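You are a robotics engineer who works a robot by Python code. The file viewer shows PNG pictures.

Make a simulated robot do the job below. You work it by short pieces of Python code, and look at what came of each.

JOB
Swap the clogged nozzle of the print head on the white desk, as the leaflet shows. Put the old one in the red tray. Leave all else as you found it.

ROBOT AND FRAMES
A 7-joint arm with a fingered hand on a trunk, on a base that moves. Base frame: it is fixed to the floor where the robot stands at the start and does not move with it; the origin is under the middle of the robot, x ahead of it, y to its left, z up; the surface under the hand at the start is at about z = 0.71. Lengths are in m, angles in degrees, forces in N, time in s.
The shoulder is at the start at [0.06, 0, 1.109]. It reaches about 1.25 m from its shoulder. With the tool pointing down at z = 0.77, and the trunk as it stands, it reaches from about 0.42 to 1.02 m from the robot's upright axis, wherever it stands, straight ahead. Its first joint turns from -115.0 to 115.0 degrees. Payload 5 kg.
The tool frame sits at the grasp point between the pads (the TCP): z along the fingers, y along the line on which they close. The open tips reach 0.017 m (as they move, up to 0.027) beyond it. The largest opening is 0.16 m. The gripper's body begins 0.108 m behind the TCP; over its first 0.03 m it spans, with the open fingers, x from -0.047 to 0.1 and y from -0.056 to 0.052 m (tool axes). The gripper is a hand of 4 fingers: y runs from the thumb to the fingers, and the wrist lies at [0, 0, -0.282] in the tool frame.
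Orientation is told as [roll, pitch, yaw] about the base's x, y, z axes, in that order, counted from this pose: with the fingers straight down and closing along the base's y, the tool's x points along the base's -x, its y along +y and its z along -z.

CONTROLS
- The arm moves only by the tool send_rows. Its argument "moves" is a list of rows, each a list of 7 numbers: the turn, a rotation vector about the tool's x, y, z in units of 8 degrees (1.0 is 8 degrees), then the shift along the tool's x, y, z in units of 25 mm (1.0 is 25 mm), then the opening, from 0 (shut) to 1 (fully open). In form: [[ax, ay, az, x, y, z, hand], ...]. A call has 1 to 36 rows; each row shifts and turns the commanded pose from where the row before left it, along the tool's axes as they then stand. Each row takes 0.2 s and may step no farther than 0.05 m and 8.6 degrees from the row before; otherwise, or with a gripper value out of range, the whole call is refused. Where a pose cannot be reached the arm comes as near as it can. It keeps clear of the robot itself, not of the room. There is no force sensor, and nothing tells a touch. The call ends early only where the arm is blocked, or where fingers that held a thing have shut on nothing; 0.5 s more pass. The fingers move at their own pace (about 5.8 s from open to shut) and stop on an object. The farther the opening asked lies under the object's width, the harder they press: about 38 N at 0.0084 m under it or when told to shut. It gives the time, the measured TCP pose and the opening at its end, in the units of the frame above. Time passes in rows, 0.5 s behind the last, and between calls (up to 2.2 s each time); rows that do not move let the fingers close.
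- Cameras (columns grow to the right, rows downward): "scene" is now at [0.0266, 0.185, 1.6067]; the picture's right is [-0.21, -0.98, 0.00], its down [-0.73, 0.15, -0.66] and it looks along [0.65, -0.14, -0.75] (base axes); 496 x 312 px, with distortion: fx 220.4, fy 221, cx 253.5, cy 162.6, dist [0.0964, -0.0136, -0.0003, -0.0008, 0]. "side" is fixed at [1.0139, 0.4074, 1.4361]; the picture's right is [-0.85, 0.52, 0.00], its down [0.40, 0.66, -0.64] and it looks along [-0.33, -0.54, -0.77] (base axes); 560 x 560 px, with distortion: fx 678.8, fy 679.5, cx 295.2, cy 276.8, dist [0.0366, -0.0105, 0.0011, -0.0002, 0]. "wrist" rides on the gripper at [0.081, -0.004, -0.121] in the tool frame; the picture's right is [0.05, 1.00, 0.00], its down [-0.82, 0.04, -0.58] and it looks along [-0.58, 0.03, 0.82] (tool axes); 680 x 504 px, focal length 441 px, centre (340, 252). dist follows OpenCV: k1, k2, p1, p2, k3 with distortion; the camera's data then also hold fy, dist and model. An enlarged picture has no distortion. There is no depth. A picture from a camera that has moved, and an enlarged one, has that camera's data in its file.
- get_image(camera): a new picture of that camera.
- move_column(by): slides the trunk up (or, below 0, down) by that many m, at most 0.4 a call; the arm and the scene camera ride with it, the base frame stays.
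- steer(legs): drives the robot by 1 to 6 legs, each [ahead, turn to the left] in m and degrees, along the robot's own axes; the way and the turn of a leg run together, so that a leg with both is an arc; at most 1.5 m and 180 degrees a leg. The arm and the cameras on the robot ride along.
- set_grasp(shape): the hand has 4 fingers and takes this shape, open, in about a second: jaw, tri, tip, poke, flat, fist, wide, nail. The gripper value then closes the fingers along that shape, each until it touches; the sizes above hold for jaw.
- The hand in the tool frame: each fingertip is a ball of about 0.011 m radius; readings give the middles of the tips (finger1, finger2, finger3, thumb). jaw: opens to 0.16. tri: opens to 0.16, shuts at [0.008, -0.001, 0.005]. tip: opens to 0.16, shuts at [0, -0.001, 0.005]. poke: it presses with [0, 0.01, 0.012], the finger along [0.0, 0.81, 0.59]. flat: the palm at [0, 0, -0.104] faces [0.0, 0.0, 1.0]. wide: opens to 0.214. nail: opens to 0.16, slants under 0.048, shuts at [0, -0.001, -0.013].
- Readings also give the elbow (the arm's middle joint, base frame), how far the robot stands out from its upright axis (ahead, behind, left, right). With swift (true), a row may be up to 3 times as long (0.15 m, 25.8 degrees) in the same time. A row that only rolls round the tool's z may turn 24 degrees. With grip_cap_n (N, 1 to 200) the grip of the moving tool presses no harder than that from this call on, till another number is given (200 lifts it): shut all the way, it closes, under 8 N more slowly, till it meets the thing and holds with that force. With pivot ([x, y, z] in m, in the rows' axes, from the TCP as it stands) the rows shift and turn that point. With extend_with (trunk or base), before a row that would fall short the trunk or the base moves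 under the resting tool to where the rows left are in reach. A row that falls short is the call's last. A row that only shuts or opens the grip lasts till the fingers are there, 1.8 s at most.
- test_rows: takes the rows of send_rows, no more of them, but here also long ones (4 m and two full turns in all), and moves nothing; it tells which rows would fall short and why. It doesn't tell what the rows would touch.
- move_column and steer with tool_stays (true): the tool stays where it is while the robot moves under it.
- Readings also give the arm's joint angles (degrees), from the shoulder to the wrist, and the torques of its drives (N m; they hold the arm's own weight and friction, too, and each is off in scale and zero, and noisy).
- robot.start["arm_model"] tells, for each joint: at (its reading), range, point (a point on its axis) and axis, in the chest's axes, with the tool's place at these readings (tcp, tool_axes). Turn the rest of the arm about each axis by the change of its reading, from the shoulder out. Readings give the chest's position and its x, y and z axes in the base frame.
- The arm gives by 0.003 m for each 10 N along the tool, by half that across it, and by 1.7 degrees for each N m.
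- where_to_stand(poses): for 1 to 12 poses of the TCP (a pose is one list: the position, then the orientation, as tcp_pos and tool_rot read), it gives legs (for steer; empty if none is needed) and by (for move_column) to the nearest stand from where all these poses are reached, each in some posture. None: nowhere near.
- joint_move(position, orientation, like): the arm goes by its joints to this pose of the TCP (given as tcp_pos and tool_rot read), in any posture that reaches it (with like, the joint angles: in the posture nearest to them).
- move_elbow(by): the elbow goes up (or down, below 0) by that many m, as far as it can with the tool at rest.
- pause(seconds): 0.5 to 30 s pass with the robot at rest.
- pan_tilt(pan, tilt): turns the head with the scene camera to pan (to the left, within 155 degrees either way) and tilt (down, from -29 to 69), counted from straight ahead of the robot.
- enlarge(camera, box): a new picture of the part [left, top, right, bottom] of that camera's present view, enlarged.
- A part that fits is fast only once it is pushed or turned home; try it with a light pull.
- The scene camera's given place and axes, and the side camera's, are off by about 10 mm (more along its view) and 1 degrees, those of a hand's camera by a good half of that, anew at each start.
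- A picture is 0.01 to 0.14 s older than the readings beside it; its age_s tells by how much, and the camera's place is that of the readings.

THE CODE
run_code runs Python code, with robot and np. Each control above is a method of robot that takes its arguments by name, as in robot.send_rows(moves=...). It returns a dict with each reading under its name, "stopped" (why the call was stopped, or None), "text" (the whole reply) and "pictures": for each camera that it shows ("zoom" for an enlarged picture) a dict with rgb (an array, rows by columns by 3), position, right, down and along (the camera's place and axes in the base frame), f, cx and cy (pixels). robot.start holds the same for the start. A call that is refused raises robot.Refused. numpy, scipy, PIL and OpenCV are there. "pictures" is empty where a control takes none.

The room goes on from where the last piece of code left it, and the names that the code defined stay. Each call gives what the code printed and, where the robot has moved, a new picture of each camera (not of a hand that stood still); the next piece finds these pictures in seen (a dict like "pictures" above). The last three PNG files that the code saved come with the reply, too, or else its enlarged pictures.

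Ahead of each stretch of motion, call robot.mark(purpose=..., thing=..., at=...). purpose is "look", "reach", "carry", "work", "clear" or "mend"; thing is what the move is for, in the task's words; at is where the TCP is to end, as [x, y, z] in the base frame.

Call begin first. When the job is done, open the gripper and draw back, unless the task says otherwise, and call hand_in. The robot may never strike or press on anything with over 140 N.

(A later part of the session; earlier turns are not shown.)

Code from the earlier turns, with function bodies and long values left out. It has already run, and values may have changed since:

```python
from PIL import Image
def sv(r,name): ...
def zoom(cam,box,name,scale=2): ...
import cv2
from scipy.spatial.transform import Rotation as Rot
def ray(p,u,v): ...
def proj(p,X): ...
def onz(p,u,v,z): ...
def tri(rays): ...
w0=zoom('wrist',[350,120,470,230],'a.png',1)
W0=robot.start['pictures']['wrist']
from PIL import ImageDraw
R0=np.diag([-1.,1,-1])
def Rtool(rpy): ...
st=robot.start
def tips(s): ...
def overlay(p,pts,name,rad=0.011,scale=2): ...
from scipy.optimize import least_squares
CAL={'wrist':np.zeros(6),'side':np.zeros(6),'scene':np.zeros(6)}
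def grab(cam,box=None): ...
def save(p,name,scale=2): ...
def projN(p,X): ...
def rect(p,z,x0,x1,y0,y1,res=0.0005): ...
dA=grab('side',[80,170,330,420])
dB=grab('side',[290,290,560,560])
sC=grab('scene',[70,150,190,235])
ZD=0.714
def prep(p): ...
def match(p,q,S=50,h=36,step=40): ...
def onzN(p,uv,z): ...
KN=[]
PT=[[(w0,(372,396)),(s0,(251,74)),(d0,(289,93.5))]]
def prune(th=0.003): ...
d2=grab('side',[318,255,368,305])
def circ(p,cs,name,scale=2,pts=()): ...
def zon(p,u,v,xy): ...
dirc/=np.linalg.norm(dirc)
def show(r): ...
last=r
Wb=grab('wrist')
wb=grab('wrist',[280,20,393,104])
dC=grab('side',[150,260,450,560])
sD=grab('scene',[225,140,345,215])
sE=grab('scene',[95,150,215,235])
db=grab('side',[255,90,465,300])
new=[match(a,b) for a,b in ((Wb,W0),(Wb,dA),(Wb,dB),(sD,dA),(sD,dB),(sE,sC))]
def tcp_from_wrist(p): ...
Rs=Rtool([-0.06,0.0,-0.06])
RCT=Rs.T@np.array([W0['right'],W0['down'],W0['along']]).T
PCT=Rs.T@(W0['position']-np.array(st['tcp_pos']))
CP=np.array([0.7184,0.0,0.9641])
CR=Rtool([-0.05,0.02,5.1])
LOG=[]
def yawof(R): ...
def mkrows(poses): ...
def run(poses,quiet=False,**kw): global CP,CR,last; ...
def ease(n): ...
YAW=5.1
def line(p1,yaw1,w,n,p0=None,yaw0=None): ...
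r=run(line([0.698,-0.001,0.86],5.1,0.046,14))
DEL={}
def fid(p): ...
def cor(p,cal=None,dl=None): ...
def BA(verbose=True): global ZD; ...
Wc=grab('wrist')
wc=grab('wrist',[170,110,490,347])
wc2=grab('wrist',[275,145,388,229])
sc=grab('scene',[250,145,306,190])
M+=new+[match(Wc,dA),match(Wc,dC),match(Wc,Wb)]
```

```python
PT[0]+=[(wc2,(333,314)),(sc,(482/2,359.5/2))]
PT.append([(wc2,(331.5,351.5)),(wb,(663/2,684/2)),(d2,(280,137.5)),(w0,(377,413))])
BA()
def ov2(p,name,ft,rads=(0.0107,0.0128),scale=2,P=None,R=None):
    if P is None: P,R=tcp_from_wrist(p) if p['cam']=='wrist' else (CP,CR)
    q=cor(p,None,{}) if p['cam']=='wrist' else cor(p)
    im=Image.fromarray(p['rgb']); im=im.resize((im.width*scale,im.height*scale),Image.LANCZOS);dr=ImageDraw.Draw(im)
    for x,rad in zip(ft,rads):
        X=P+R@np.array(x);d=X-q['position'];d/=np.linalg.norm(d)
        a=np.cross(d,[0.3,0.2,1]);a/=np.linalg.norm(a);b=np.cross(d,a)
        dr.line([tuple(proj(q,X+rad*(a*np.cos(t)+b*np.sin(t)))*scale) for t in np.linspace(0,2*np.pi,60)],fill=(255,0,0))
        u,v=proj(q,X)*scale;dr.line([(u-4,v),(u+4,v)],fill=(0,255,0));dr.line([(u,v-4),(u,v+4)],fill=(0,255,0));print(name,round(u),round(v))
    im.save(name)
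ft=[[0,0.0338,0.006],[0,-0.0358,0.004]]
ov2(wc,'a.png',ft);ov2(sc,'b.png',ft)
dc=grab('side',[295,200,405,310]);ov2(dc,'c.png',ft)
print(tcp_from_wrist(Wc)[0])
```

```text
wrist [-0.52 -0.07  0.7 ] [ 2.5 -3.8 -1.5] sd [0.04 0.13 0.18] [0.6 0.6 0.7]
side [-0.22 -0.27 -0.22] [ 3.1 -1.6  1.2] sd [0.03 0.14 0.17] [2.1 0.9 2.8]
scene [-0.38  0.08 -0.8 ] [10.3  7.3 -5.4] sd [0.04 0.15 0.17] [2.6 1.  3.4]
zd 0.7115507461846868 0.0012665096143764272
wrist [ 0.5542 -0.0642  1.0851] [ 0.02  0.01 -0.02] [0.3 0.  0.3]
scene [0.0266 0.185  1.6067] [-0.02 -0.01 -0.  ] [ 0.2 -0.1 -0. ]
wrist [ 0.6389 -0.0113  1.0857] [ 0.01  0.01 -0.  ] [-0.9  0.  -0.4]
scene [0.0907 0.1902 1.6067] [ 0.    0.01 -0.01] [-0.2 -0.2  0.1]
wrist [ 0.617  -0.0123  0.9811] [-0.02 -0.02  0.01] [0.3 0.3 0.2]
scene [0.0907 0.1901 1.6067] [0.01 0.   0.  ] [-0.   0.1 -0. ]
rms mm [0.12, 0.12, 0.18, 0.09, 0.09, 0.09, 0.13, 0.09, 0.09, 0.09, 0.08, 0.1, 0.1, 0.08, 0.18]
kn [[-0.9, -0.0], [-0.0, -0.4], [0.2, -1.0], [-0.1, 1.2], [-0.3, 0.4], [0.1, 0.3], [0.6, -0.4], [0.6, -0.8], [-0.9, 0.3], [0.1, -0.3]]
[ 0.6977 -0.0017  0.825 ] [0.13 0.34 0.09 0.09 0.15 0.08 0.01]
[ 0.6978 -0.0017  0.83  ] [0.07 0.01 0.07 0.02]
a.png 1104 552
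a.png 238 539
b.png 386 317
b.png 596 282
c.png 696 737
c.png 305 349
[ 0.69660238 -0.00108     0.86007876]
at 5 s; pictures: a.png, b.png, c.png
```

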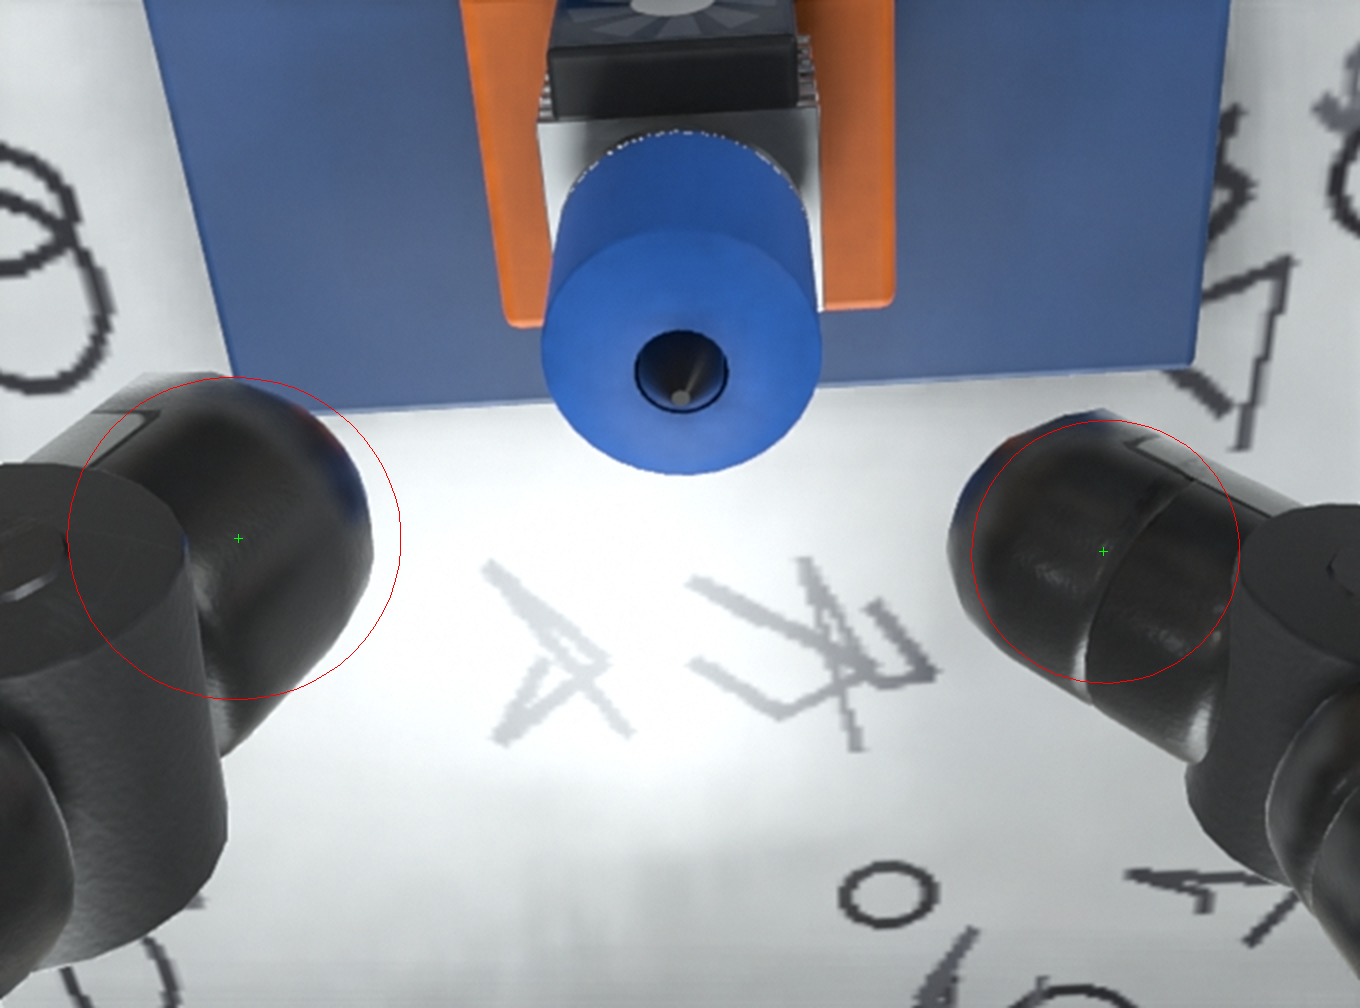

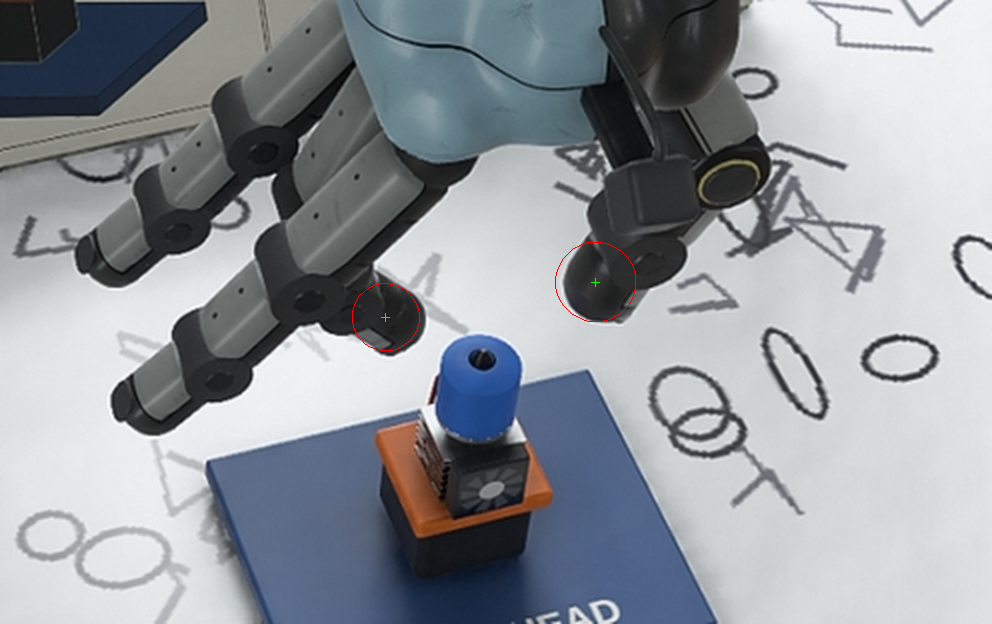

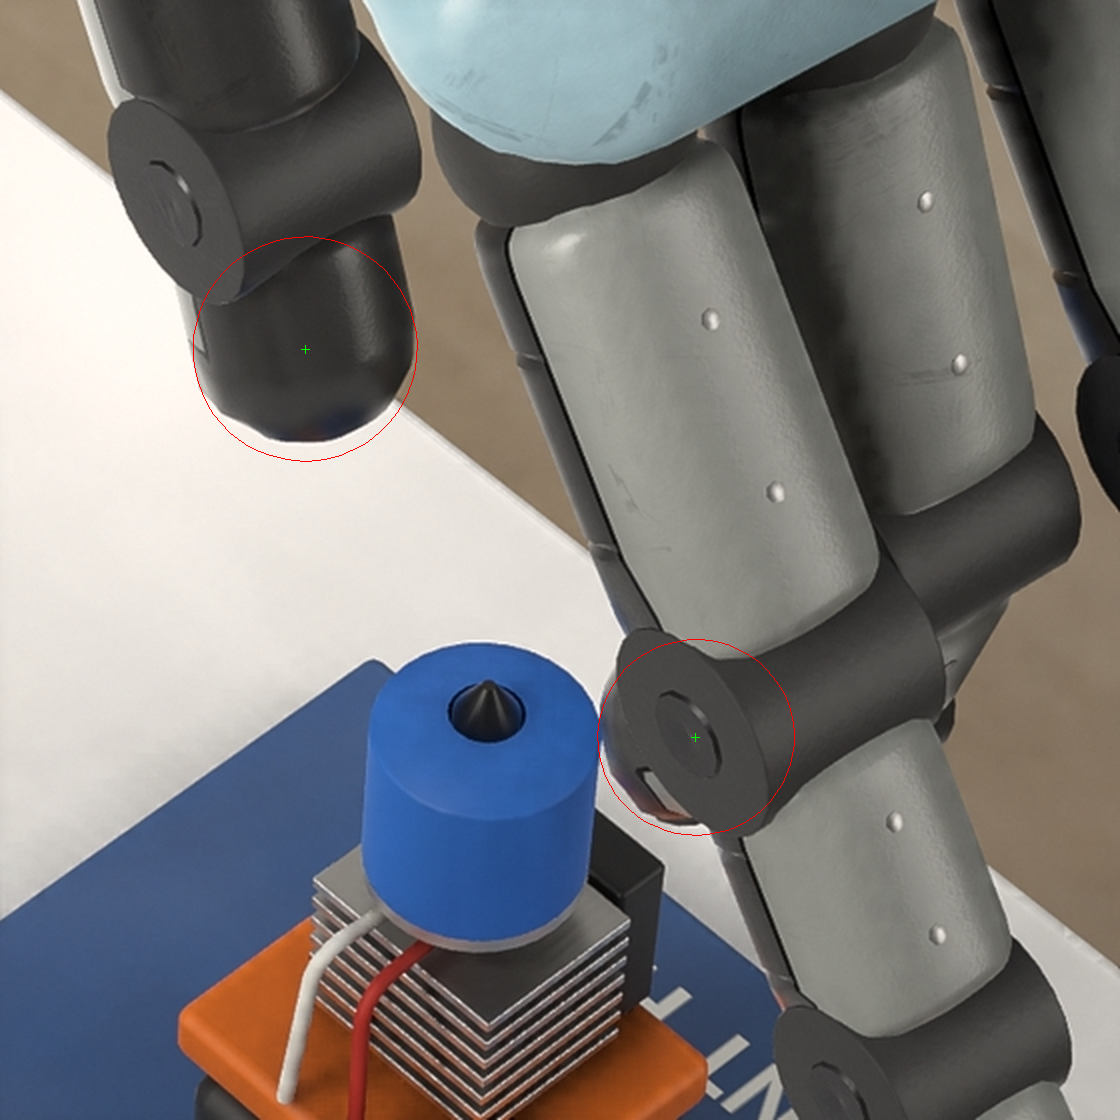

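```python
Pw,Rw=tcp_from_wrist(wc)
KN+= [(wc,Pw+Rw@np.array(ft[0]),np.array([1080,547])/2,0.0005),(wc,Pw+Rw@np.array(ft[1]),np.array([212,535])/2,0.0005)]
robot.mark(purpose='reach',thing='sock of the print head',at=[0.6983,0.0002,0.817])
SOCK0=np.array([0.6983,0.0002,0.817])
ps=line(SOCK0,5.1,0.04,6)
r=run(ps+[(SOCK0,ps[-1][1],0.0)],grip_cap_n=30)
Wd=grab('wrist');wd=grab('wrist',[220,150,440,313]);save(wd,'a.png',2)
dd=grab('side',[300,235,393,328]);save(dd,'b.png',2)
sd_=grab('scene',[250,155,306,190]);save(sd_,'c.png',2)
```

```text
t 9.3 cmd [6.983e-01 2.000e-04 8.170e-01] [0.  0.  5.1] read-cmd mm [ 1.2 -1.1 -0.3] [0.2, 0.1, 4.9] w 0.0224
 tips [-0.0001, 0.0211, 0.0065] [0.0006, -0.0219, 0.0032] 
 q [21.2, 36.2, 18.1, 119.5, -23.0, 27.6, -75.6] tau [0.78, -37.31, 4.11, -8.35, -0.07, 0.42, -0.31] chest [0.0814, 0.0034, 1.1084]
at 9 s; pictures: scene, wrist, side, a.png, b.png, c.png
```

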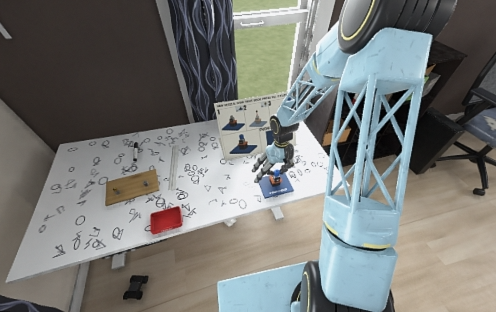

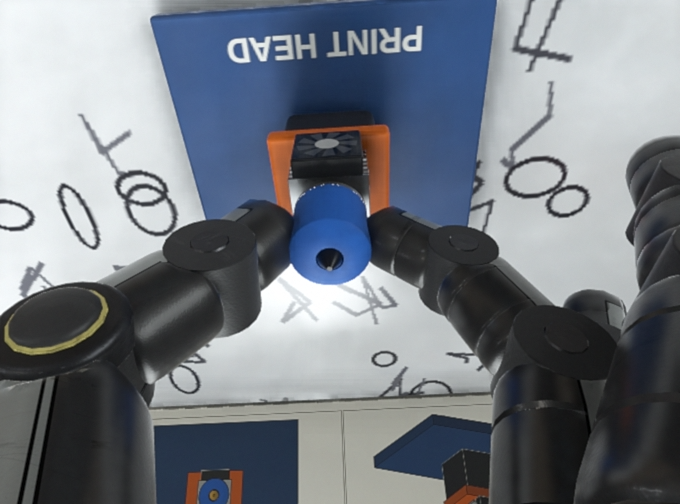

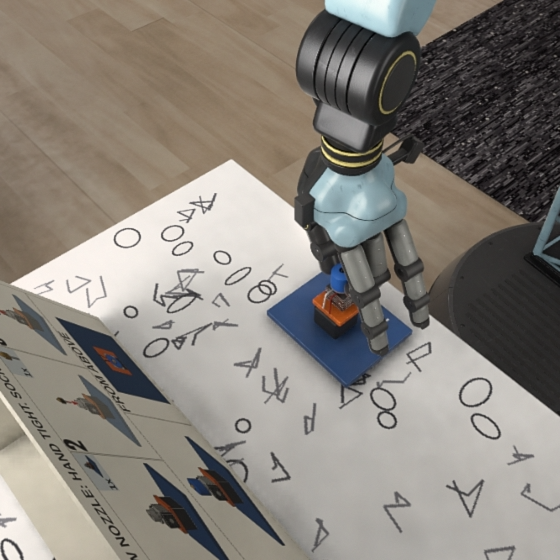

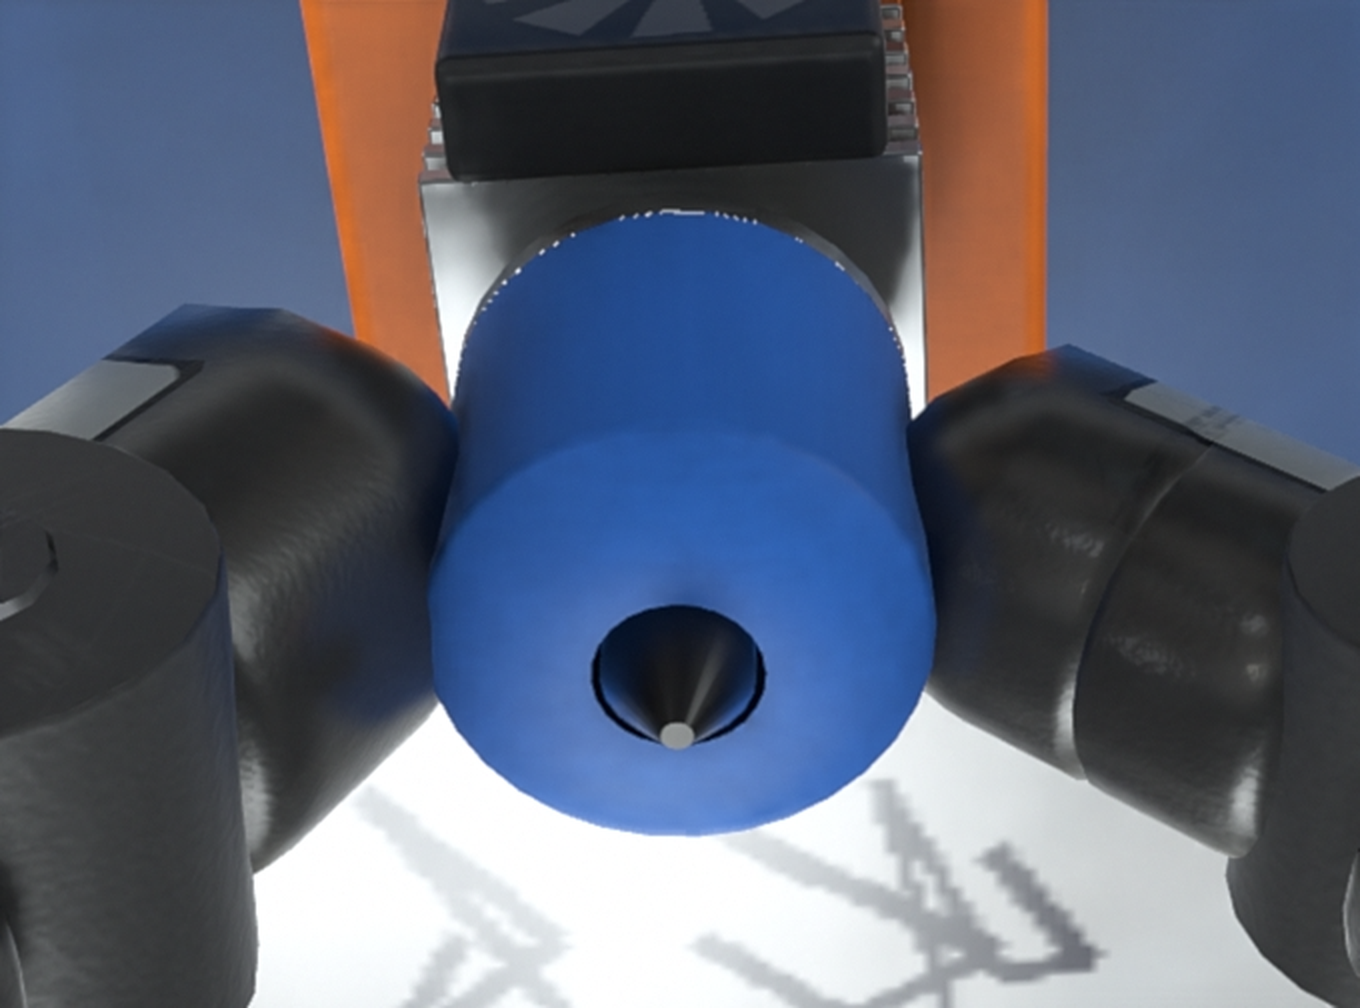

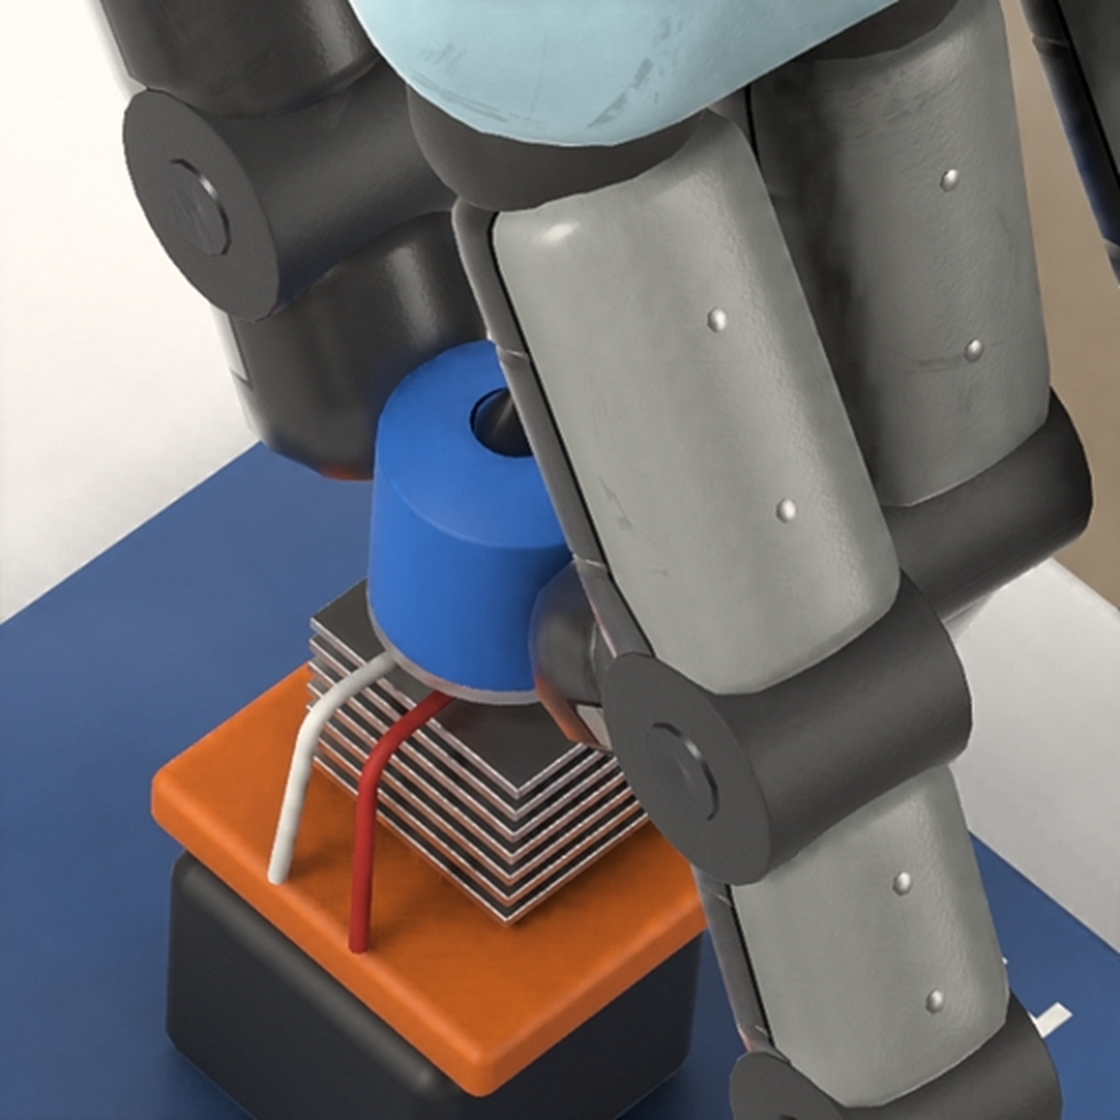

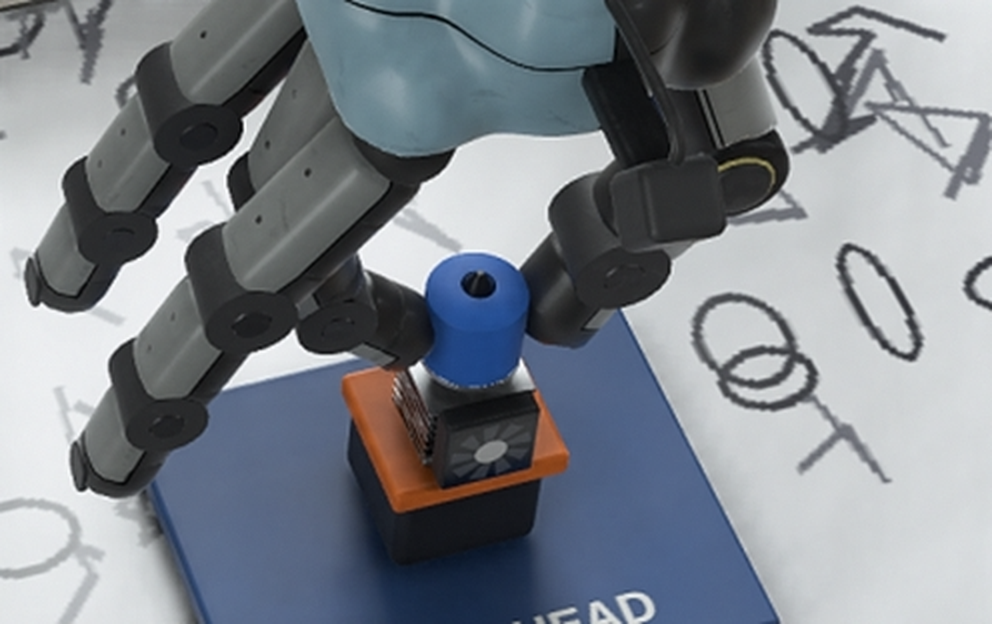

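```python
np.set_printoptions(suppress=True,precision=4)
M+=[match(Wd,dA),match(Wd,dC)];prune(0.0015)
PT[1]+=[(wd,(676/2,735/2))]
BA()
def intool(p,X):
    # base point -> true tool frame, using the fitted frame pose
    P,R=tcp_from_wrist(p);d=DEL.get(fid(p),np.zeros(6));Rd=cv2.Rodrigues(np.array(d[:3]))[0]
    P2=np.array(p['position'])+d[3:]+Rd@(P-np.array(p['position']));R2=Rd@R
    return R2.T@(np.array(X)-P2),P2,yawof(R2)
TIP=tri([ray(cor(p),*uv) for p,uv in PT[1]])[0];print(intool(wd,TIP))
robot.mark(purpose='work',thing='sock: pull it off the print head',at=[0.6983,-0.001,0.862])
Rr=Rtool([0,0,5.1])
zs=[0.818,0.820,0.823,0.826,0.830,0.835,0.842,0.850,0.857,0.862]
r=run([(np.array([0.6983,-0.001,z]),Rr,0) for z in zs])
We=grab('wrist');we=grab('wrist',[220,150,440,313]);save(we,'a.png',2)
de=grab('side',[300,215,393,308]);save(de,'b.png',2)
se=grab('scene',[255,155,297,185]);save(se,'c.png',2)
```

```text
wrist [-0.54 -0.07  0.7 ] [ 3.9 -3.5 -1.1] sd [0.04 0.12 0.16] [0.5 0.3 0.7]
side [-0.22 -0.27 -0.22] [ 3.6 -1.   1.6] sd [0.03 0.13 0.16] [2.  0.9 2.5]
scene [-0.38  0.08 -0.8 ] [ 9.6  7.1 -4. ] sd [0.04 0.14 0.16] [2.4 0.9 3.1]
zd 0.7120494730227254 0.001099785534926385
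wrist [ 0.5542 -0.0642  1.0851] [ 0.01  0.02 -0.01] [ 0.3 -0.3  0.3]
scene [0.0266 0.185  1.6067] [-0.01 -0.01  0.  ] [ 0.2  0.  -0.1]
wrist [ 0.6389 -0.0113  1.0857] [0.01 0.01 0.01] [-0.9 -0.4 -0.3]
scene [0.0907 0.1902 1.6067] [ 0.    0.01 -0.  ] [-0.2 -0.2  0.1]
wrist [ 0.617  -0.0123  0.9811] [-0.03 -0.01  0.02] [ 0.4 -0.1  0.4]
wrist [ 0.6191 -0.0128  0.9381] [ 0.02 -0.03 -0.02] [-0.1  0.4  0.1]
scene [0.0907 0.1901 1.6067] [0.01 0.   0.01] [-0.   0.2 -0.1]
rms mm [0.12, 0.12, 0.18, 0.09, 0.09, 0.09, 0.13, 0.09, 0.1, 0.08, 0.08, 0.1, 0.1, 0.07, 0.18, 0.08, 0.08]
kn [[-1.8, -0.3], [-1.0, -0.6], [-0.8, -1.2], [-1.4, 0.9], [-0.6, -0.0], [-0.1, -0.2], [0.3, -0.8], [0.3, -1.3], [-0.5, 0.4], [0.7, -0.3], [1.3, 0.2], [1.2, 0.0]]
[ 0.6979 -0.0007  0.8253] [0.13 0.33 0.08 0.09 0.14 0.07 0.01]
[ 0.698  -0.0007  0.8302] [0.05 0.01 0.07 0.04 0.06]
(array([ 0.0006,  0.0007, -0.013 ]), array([ 0.6986, -0.0013,  0.8172]), array([0.0185, 0.0844, 4.8544]))
t 12.1 cmd [ 0.6983 -0.001   0.862 ] [0.  0.  5.1] read-cmd mm [ 0.2 -1.  -1.2] [0.0, 0.0, 5.1] w 0.0224
 tips [-0.0001, 0.0211, 0.0065] [-0.0002, -0.0215, 0.0036] 
 q [23.6, 31.8, 21.0, 119.4, -20.6, 32.2, -77.9] tau [1.26, -33.09, 4.28, -8.68, -0.08, 0.38, -0.2] chest [0.0813, 0.0035, 1.1084]
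at 12 s; pictures: scene, wrist, side, a.png, b.png, c.png
```

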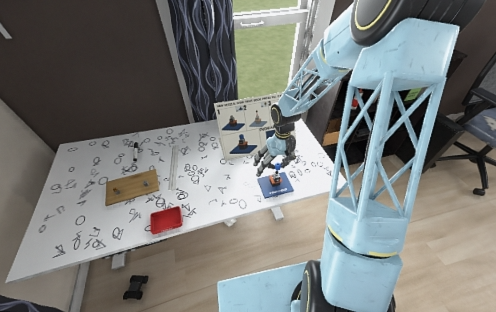

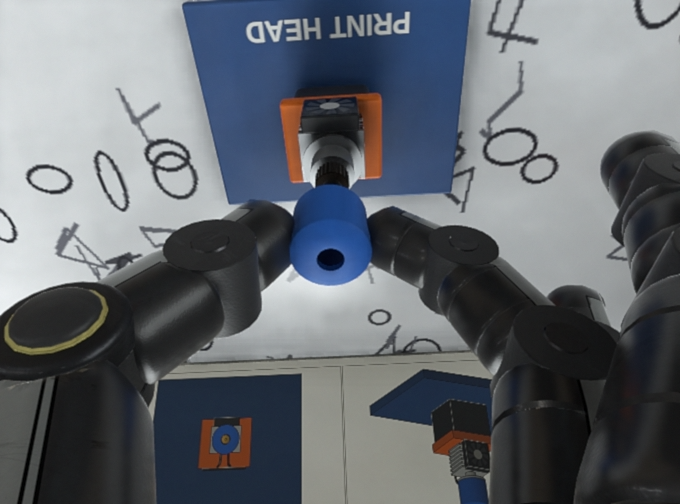

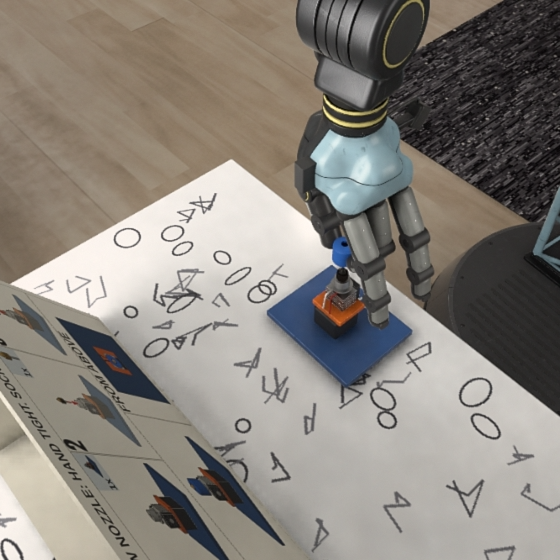

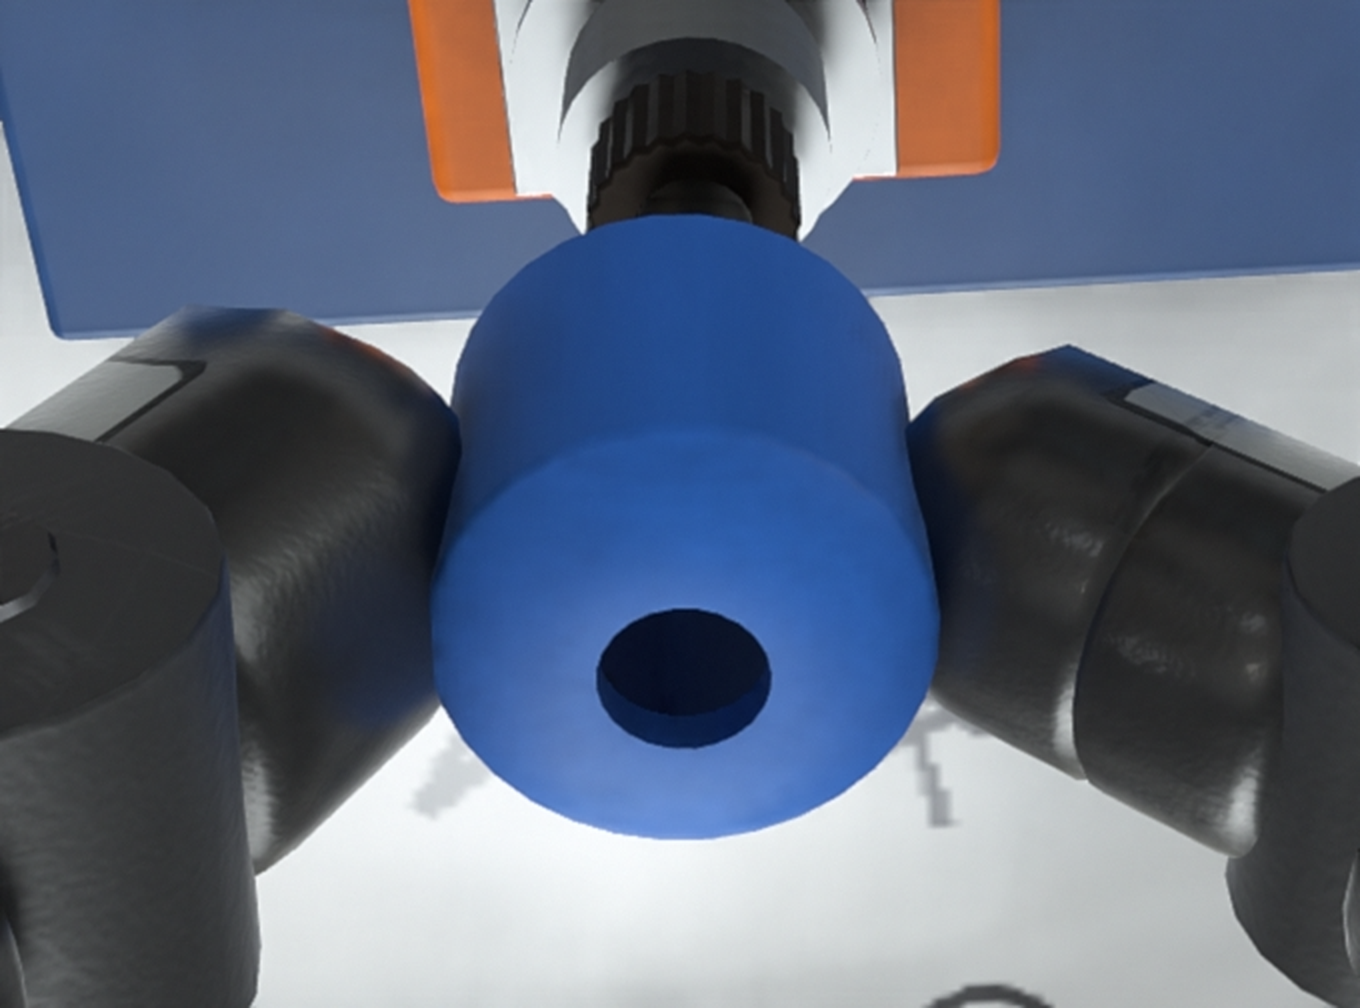

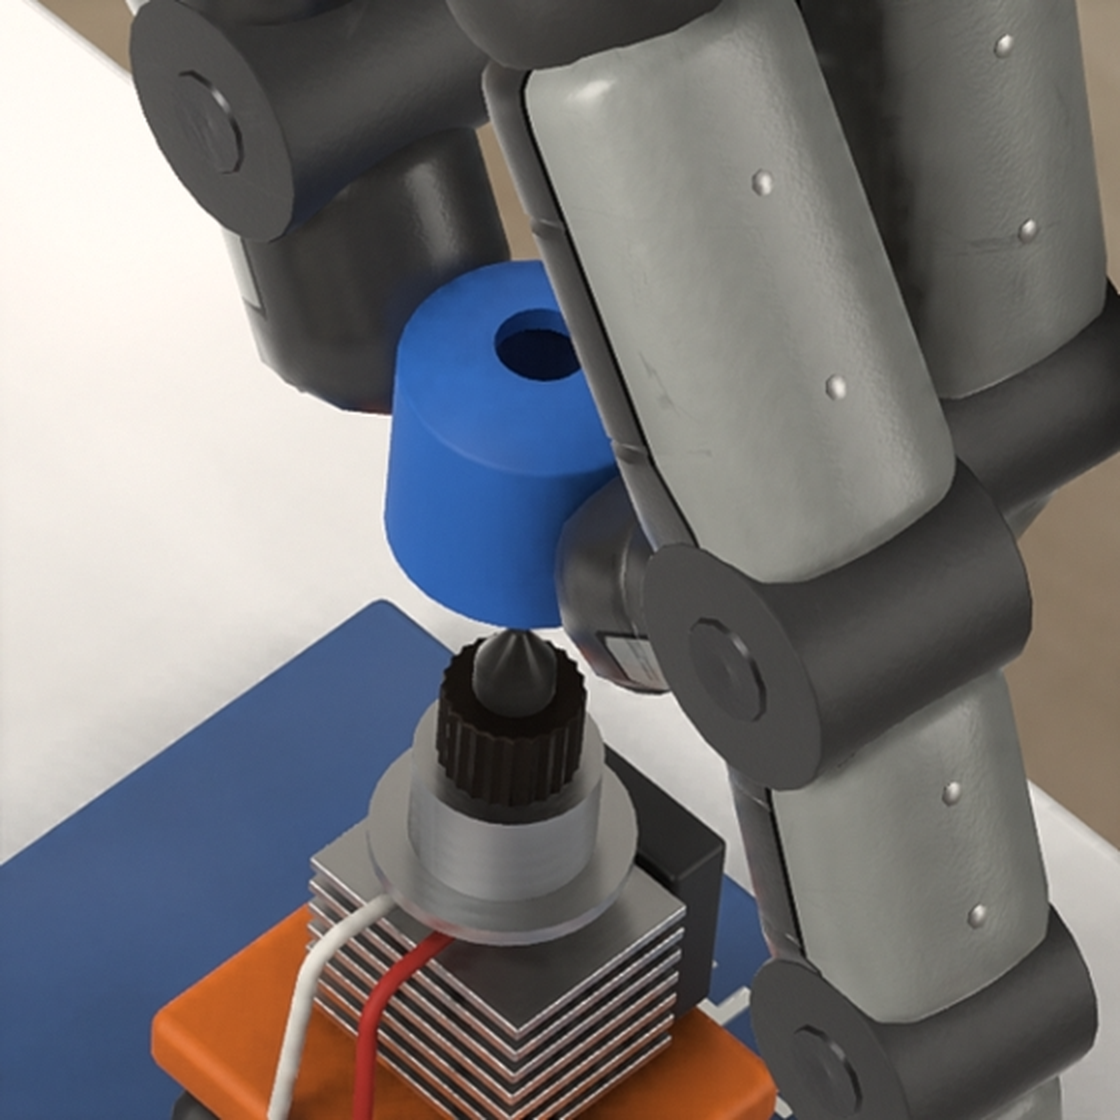

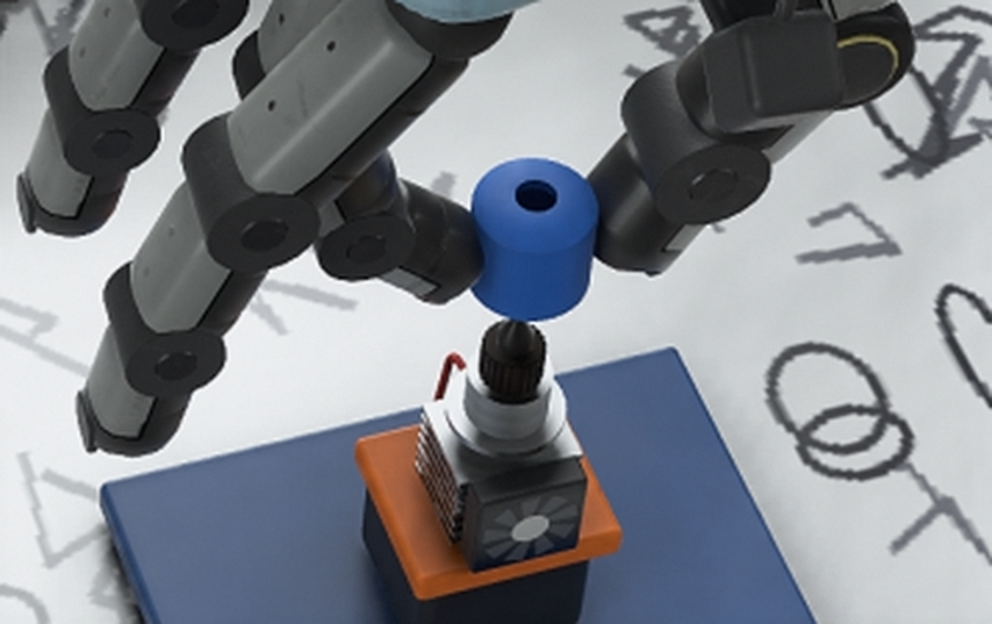

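```python
print([l[2]['fingertips'] for l in LOG])
H=TIP[:2].copy()
q=cor(de);dist=(np.r_[H,0.815]-q['position'])@q['along'];mm=dist/de['f']/2
print('collar',148*mm,'block',192*mm,'flange',270*mm)
print('collar top',zon(de,513/2,745/2,H+dirc*0.007),'collar bot',zon(de,510/2,806/2,H+dirc*0.007),'block top',zon(de,508/2,823/2,H+dirc*0.0094),'block bot',zon(de,505/2,899/2,H+dirc*0.0094))
dn=grab('side',[326,260,360,294])
circ(dn,[(*H,0.8198,0.007),(*H,0.8098,0.007),(*H,0.8098,0.0094),(*H,0.7998,0.0094),(*H,0.7998,0.0134)],'a.png',2,[TIP])
ims=[rect(p,ZD,0.5,0.95,-0.28,0.6,0.001)[0] for p in (sD,sE,dC)]
Image.fromarray(np.maximum(np.maximum(ims[0],ims[1]),ims[2]*(ims[0].sum(-1,keepdims=True)==0))).save('b.png')
```

```text
[[[0.0304, 0.1186, -0.0094], [-0.0003, 0.0333, 0.0062], [-0.0293, 0.1178, -0.0089], [-0.0004, -0.0358, 0.0043]], [[0.0291, 0.1006, 0.0014], [-0.0001, 0.0211, 0.0065], [-0.0307, 0.1019, 0.0021], [0.0006, -0.0219, 0.0032]], [[0.0303, 0.0949, 0.0038], [-0.0001, 0.0211, 0.0065], [-0.0299, 0.0947, 0.0049], [-0.0002, -0.0215, 0.0036]]]
collar 0.014542072838016354 block 0.018865391789859052 flange 0.026529457204489293
collar top [0.7018 0.0052 0.821 ] collar bot [0.7017 0.0053 0.8116] block top [0.7032 0.0072 0.8119] block bot [0.7029 0.0074 0.8   ]
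at 12 s; pictures: a.png, b.png
```

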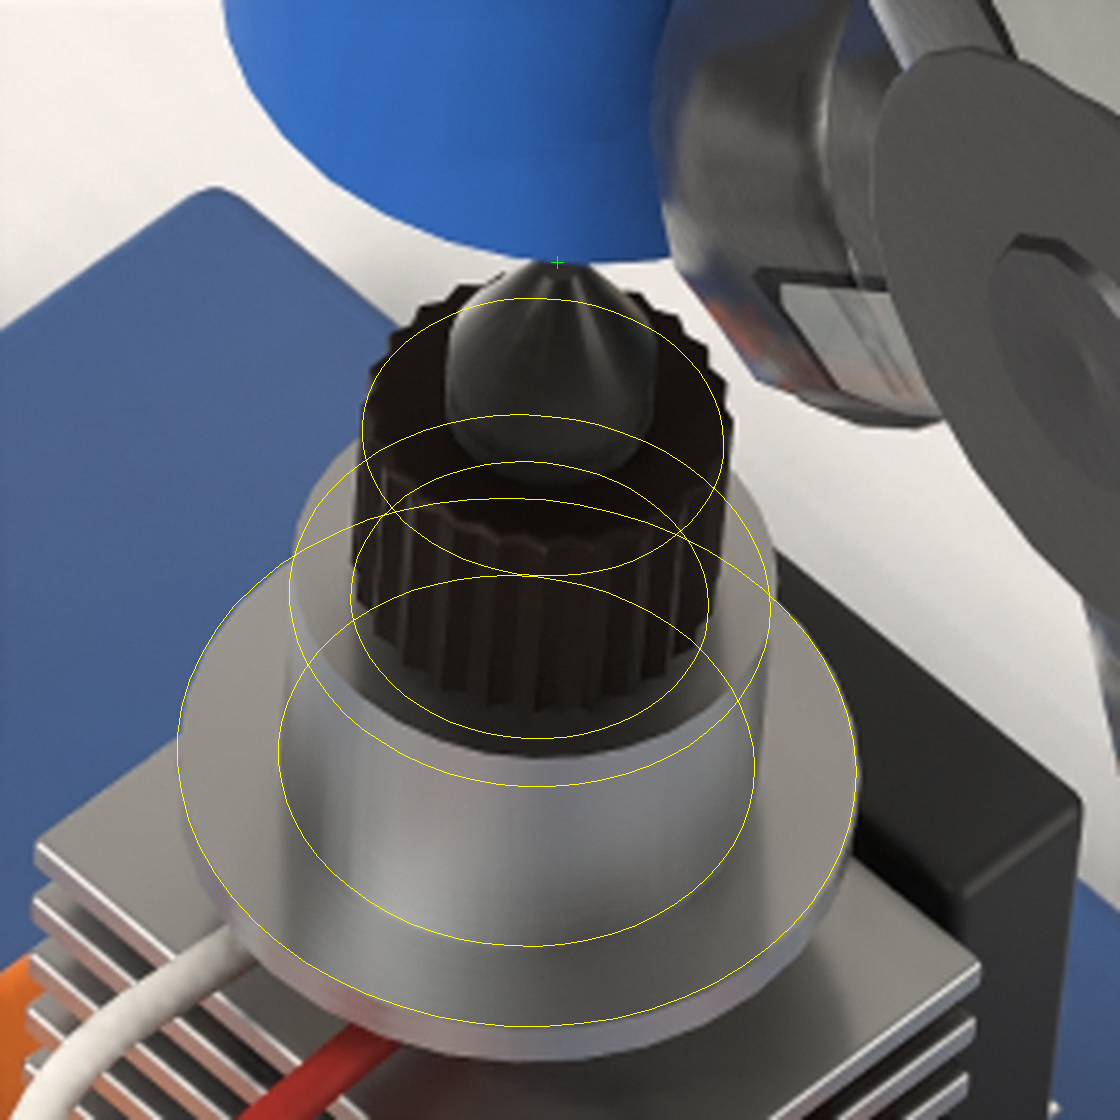

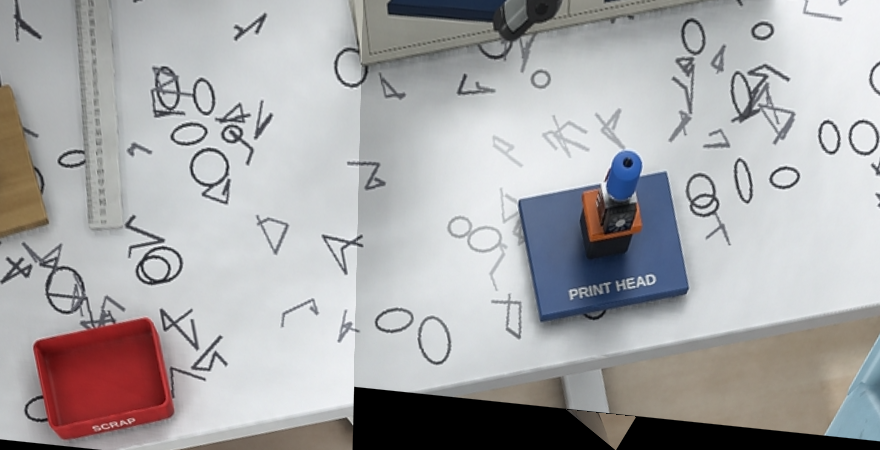

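```python
ov2(we,'a.png',[[0,0.0211,0.0065],[0,-0.0217,0.0034]])
se2=grab('scene',[264,159,292,177]);ov2(se2,'b.png',[[0,0.0211,0.0065],[0,-0.0217,0.0034]])
M+=[match(We,dA),match(We,dC)];prune(0.0015);BA(False)
print(intool(We,TIP))
```

```text
a.png 1047 538
a.png 269 545
b.png 333 289
b.png 631 230
(array([0.0004, 0.0011, 0.0326]), array([ 0.6985, -0.0017,  0.8628]), array([-0.0515,  0.0291,  5.0089]))
at 12 s; pictures: a.png, b.png
```

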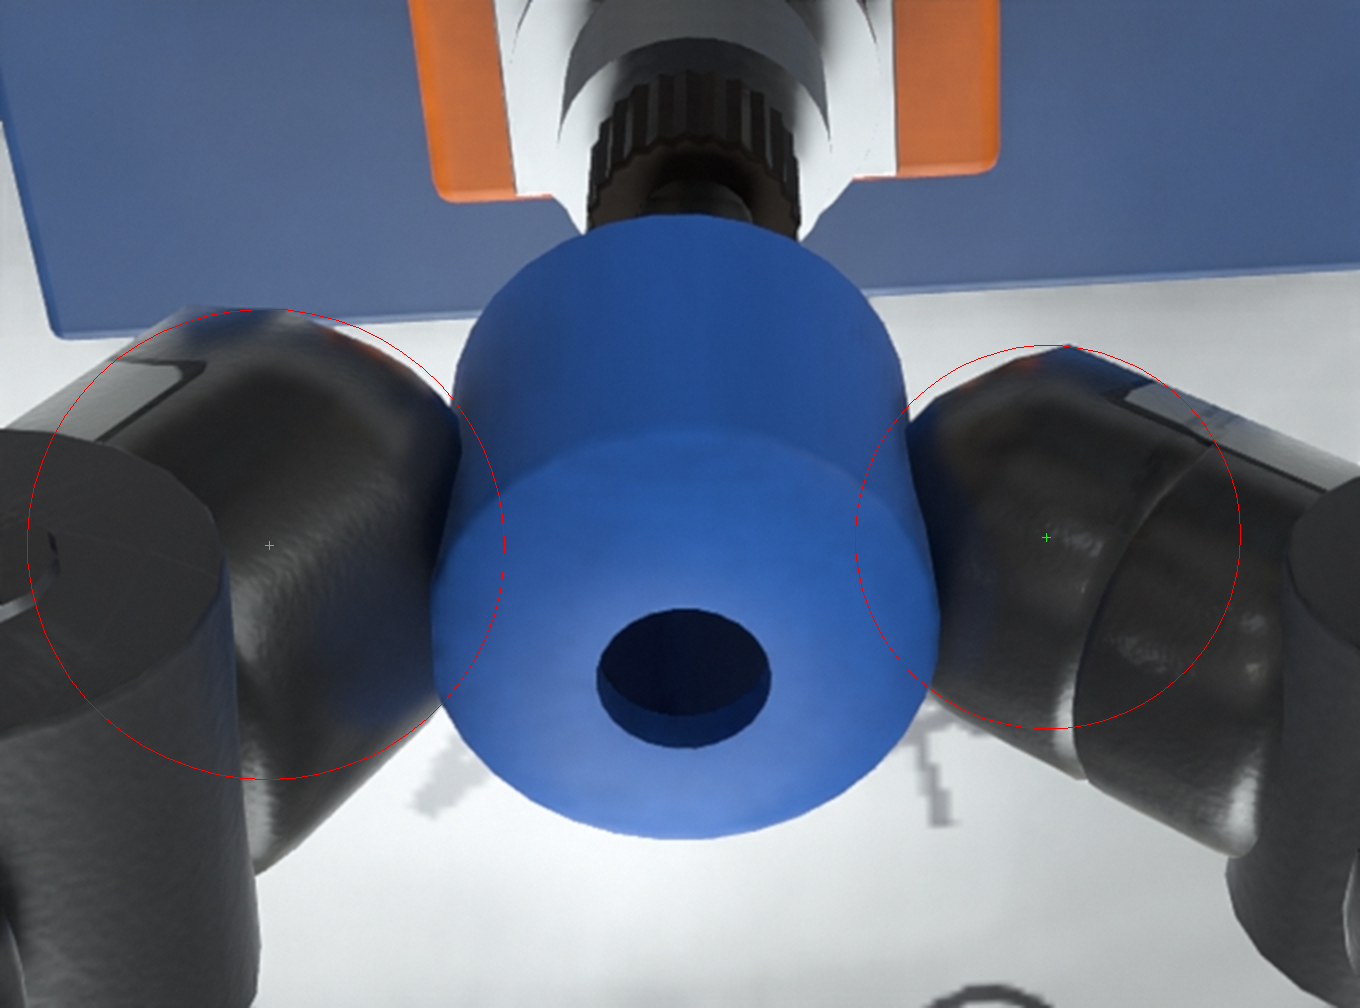

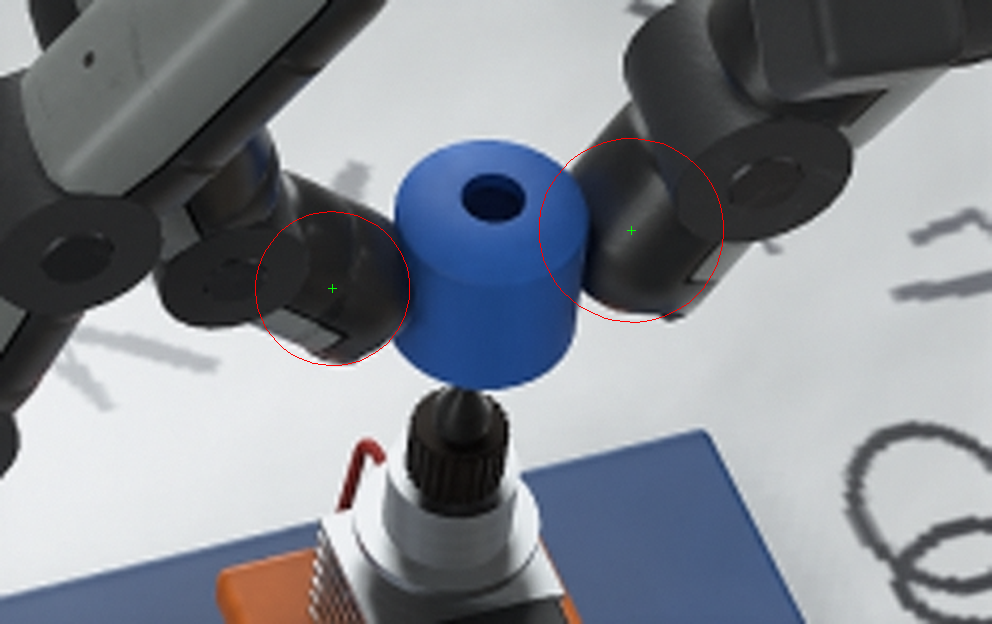

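```python
from math import comb
def bez(ctrl,yaw1,w,n,yaw0=None,p0=None,yend=1.0,ystart=0.0):
    global YAW
    C=[CP.copy() if p0 is None else np.array(p0,float)]+[np.array(c,float) for c in ctrl];k=len(C)-1
    yaw0=YAW if yaw0 is None else yaw0;out=[]
    for i,s in enumerate(ease(n)):
        p=sum(comb(k,j)*s**j*(1-s)**(k-j)*C[j] for j in range(k+1))
        t=np.clip(((i+1)/n-ystart)/(yend-ystart),0,1)
        out.append((p,Rtool([0,0,yaw0+(yaw1-yaw0)*t]),w(i) if callable(w) else w))
    return out
def chk(ps):
    rows=np.array(mkrows(ps));print('rows',len(rows),'max turn',np.linalg.norm(rows[:,:3],axis=1).max()*8,'max step',np.linalg.norm(rows[:,3:6],axis=1).max()*25)
    if len(rows)<=36: print(robot.test_rows(moves=rows.tolist())['text'])
PARK=np.array([0.68,0.19,0.729])
ps=bez([[0.69,0.15,0.875],[0.68,0.19,0.86],[0.68,0.19,0.736]],-50,0,12,yend=0.8)
ps+=[(np.array([0.68,0.19,z]),ps[-1][1],0) for z in (0.732,0.730,0.729)]
chk(ps)
robot.mark(purpose='carry',thing='sock: stand it on the desk',at=PARK.tolist())
r=run(ps);YAW=-50
print(r['fingertips'])
Wg=grab('wrist');wg=grab('wrist',[220,150,440,313]);save(wg,'a.png',1)
def around(cam,X,half):
    p=grab(cam);q=cor(p);d=np.array(X)-q['position'];x=np.array([d@q['right'],d@q['down']])/(d@q['along'])
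    if 'dist' in p: r2=x@x;x=x*(1+p['dist'][0]*r2+p['dist'][1]*r2*r2)
    u,v=p['cx']+p['f']*x[0],p['cy']+p['f']*x[1];h,w=p['rgb'].shape[:2];hv=half*h/w
    u=np.clip(u,half,w-half);v=np.clip(v,hv,h-hv)
    return grab(cam,[u-half,v-hv,u+half,v+hv])
dg=around('side',[0.68,0.19,0.725],45);save(dg,'b.png',1.5)
sg=around('scene',[0.68,0.19,0.725],18);save(sg,'c.png',2)
```

```text
rows 15 max turn 5.739583333333338 max step 34.22998018218639
every row is in reach
fingertips at the last pose, as now bent (base frame): [[0.734, 0.274, 0.726], [0.697, 0.203, 0.723], [0.773, 0.228, 0.725], [0.665, 0.176, 0.726]]
t 15.3 cmd [0.68  0.19  0.729] [  0.   0. -50.] read-cmd mm [0.7 1.  0. ] [0.2, 0.0, -49.9] w 0.0224
 tips [-0.0001, 0.0211, 0.0065] [-0.0002, -0.0215, 0.0036] 
 q [-10.2, 44.6, 3.7, 116.8, -7.7, 18.6, -14.9] tau [0.78, -39.07, 0.97, -6.22, -0.03, 0.16, -0.15] chest [0.0813, 0.0036, 1.1084]
[[0.0303, 0.0949, 0.0038], [-0.0001, 0.0211, 0.0065], [-0.0299, 0.0947, 0.0049], [-0.0002, -0.0215, 0.0036]]
at 15 s; pictures: scene, wrist, side, a.png, b.png, c.png
```

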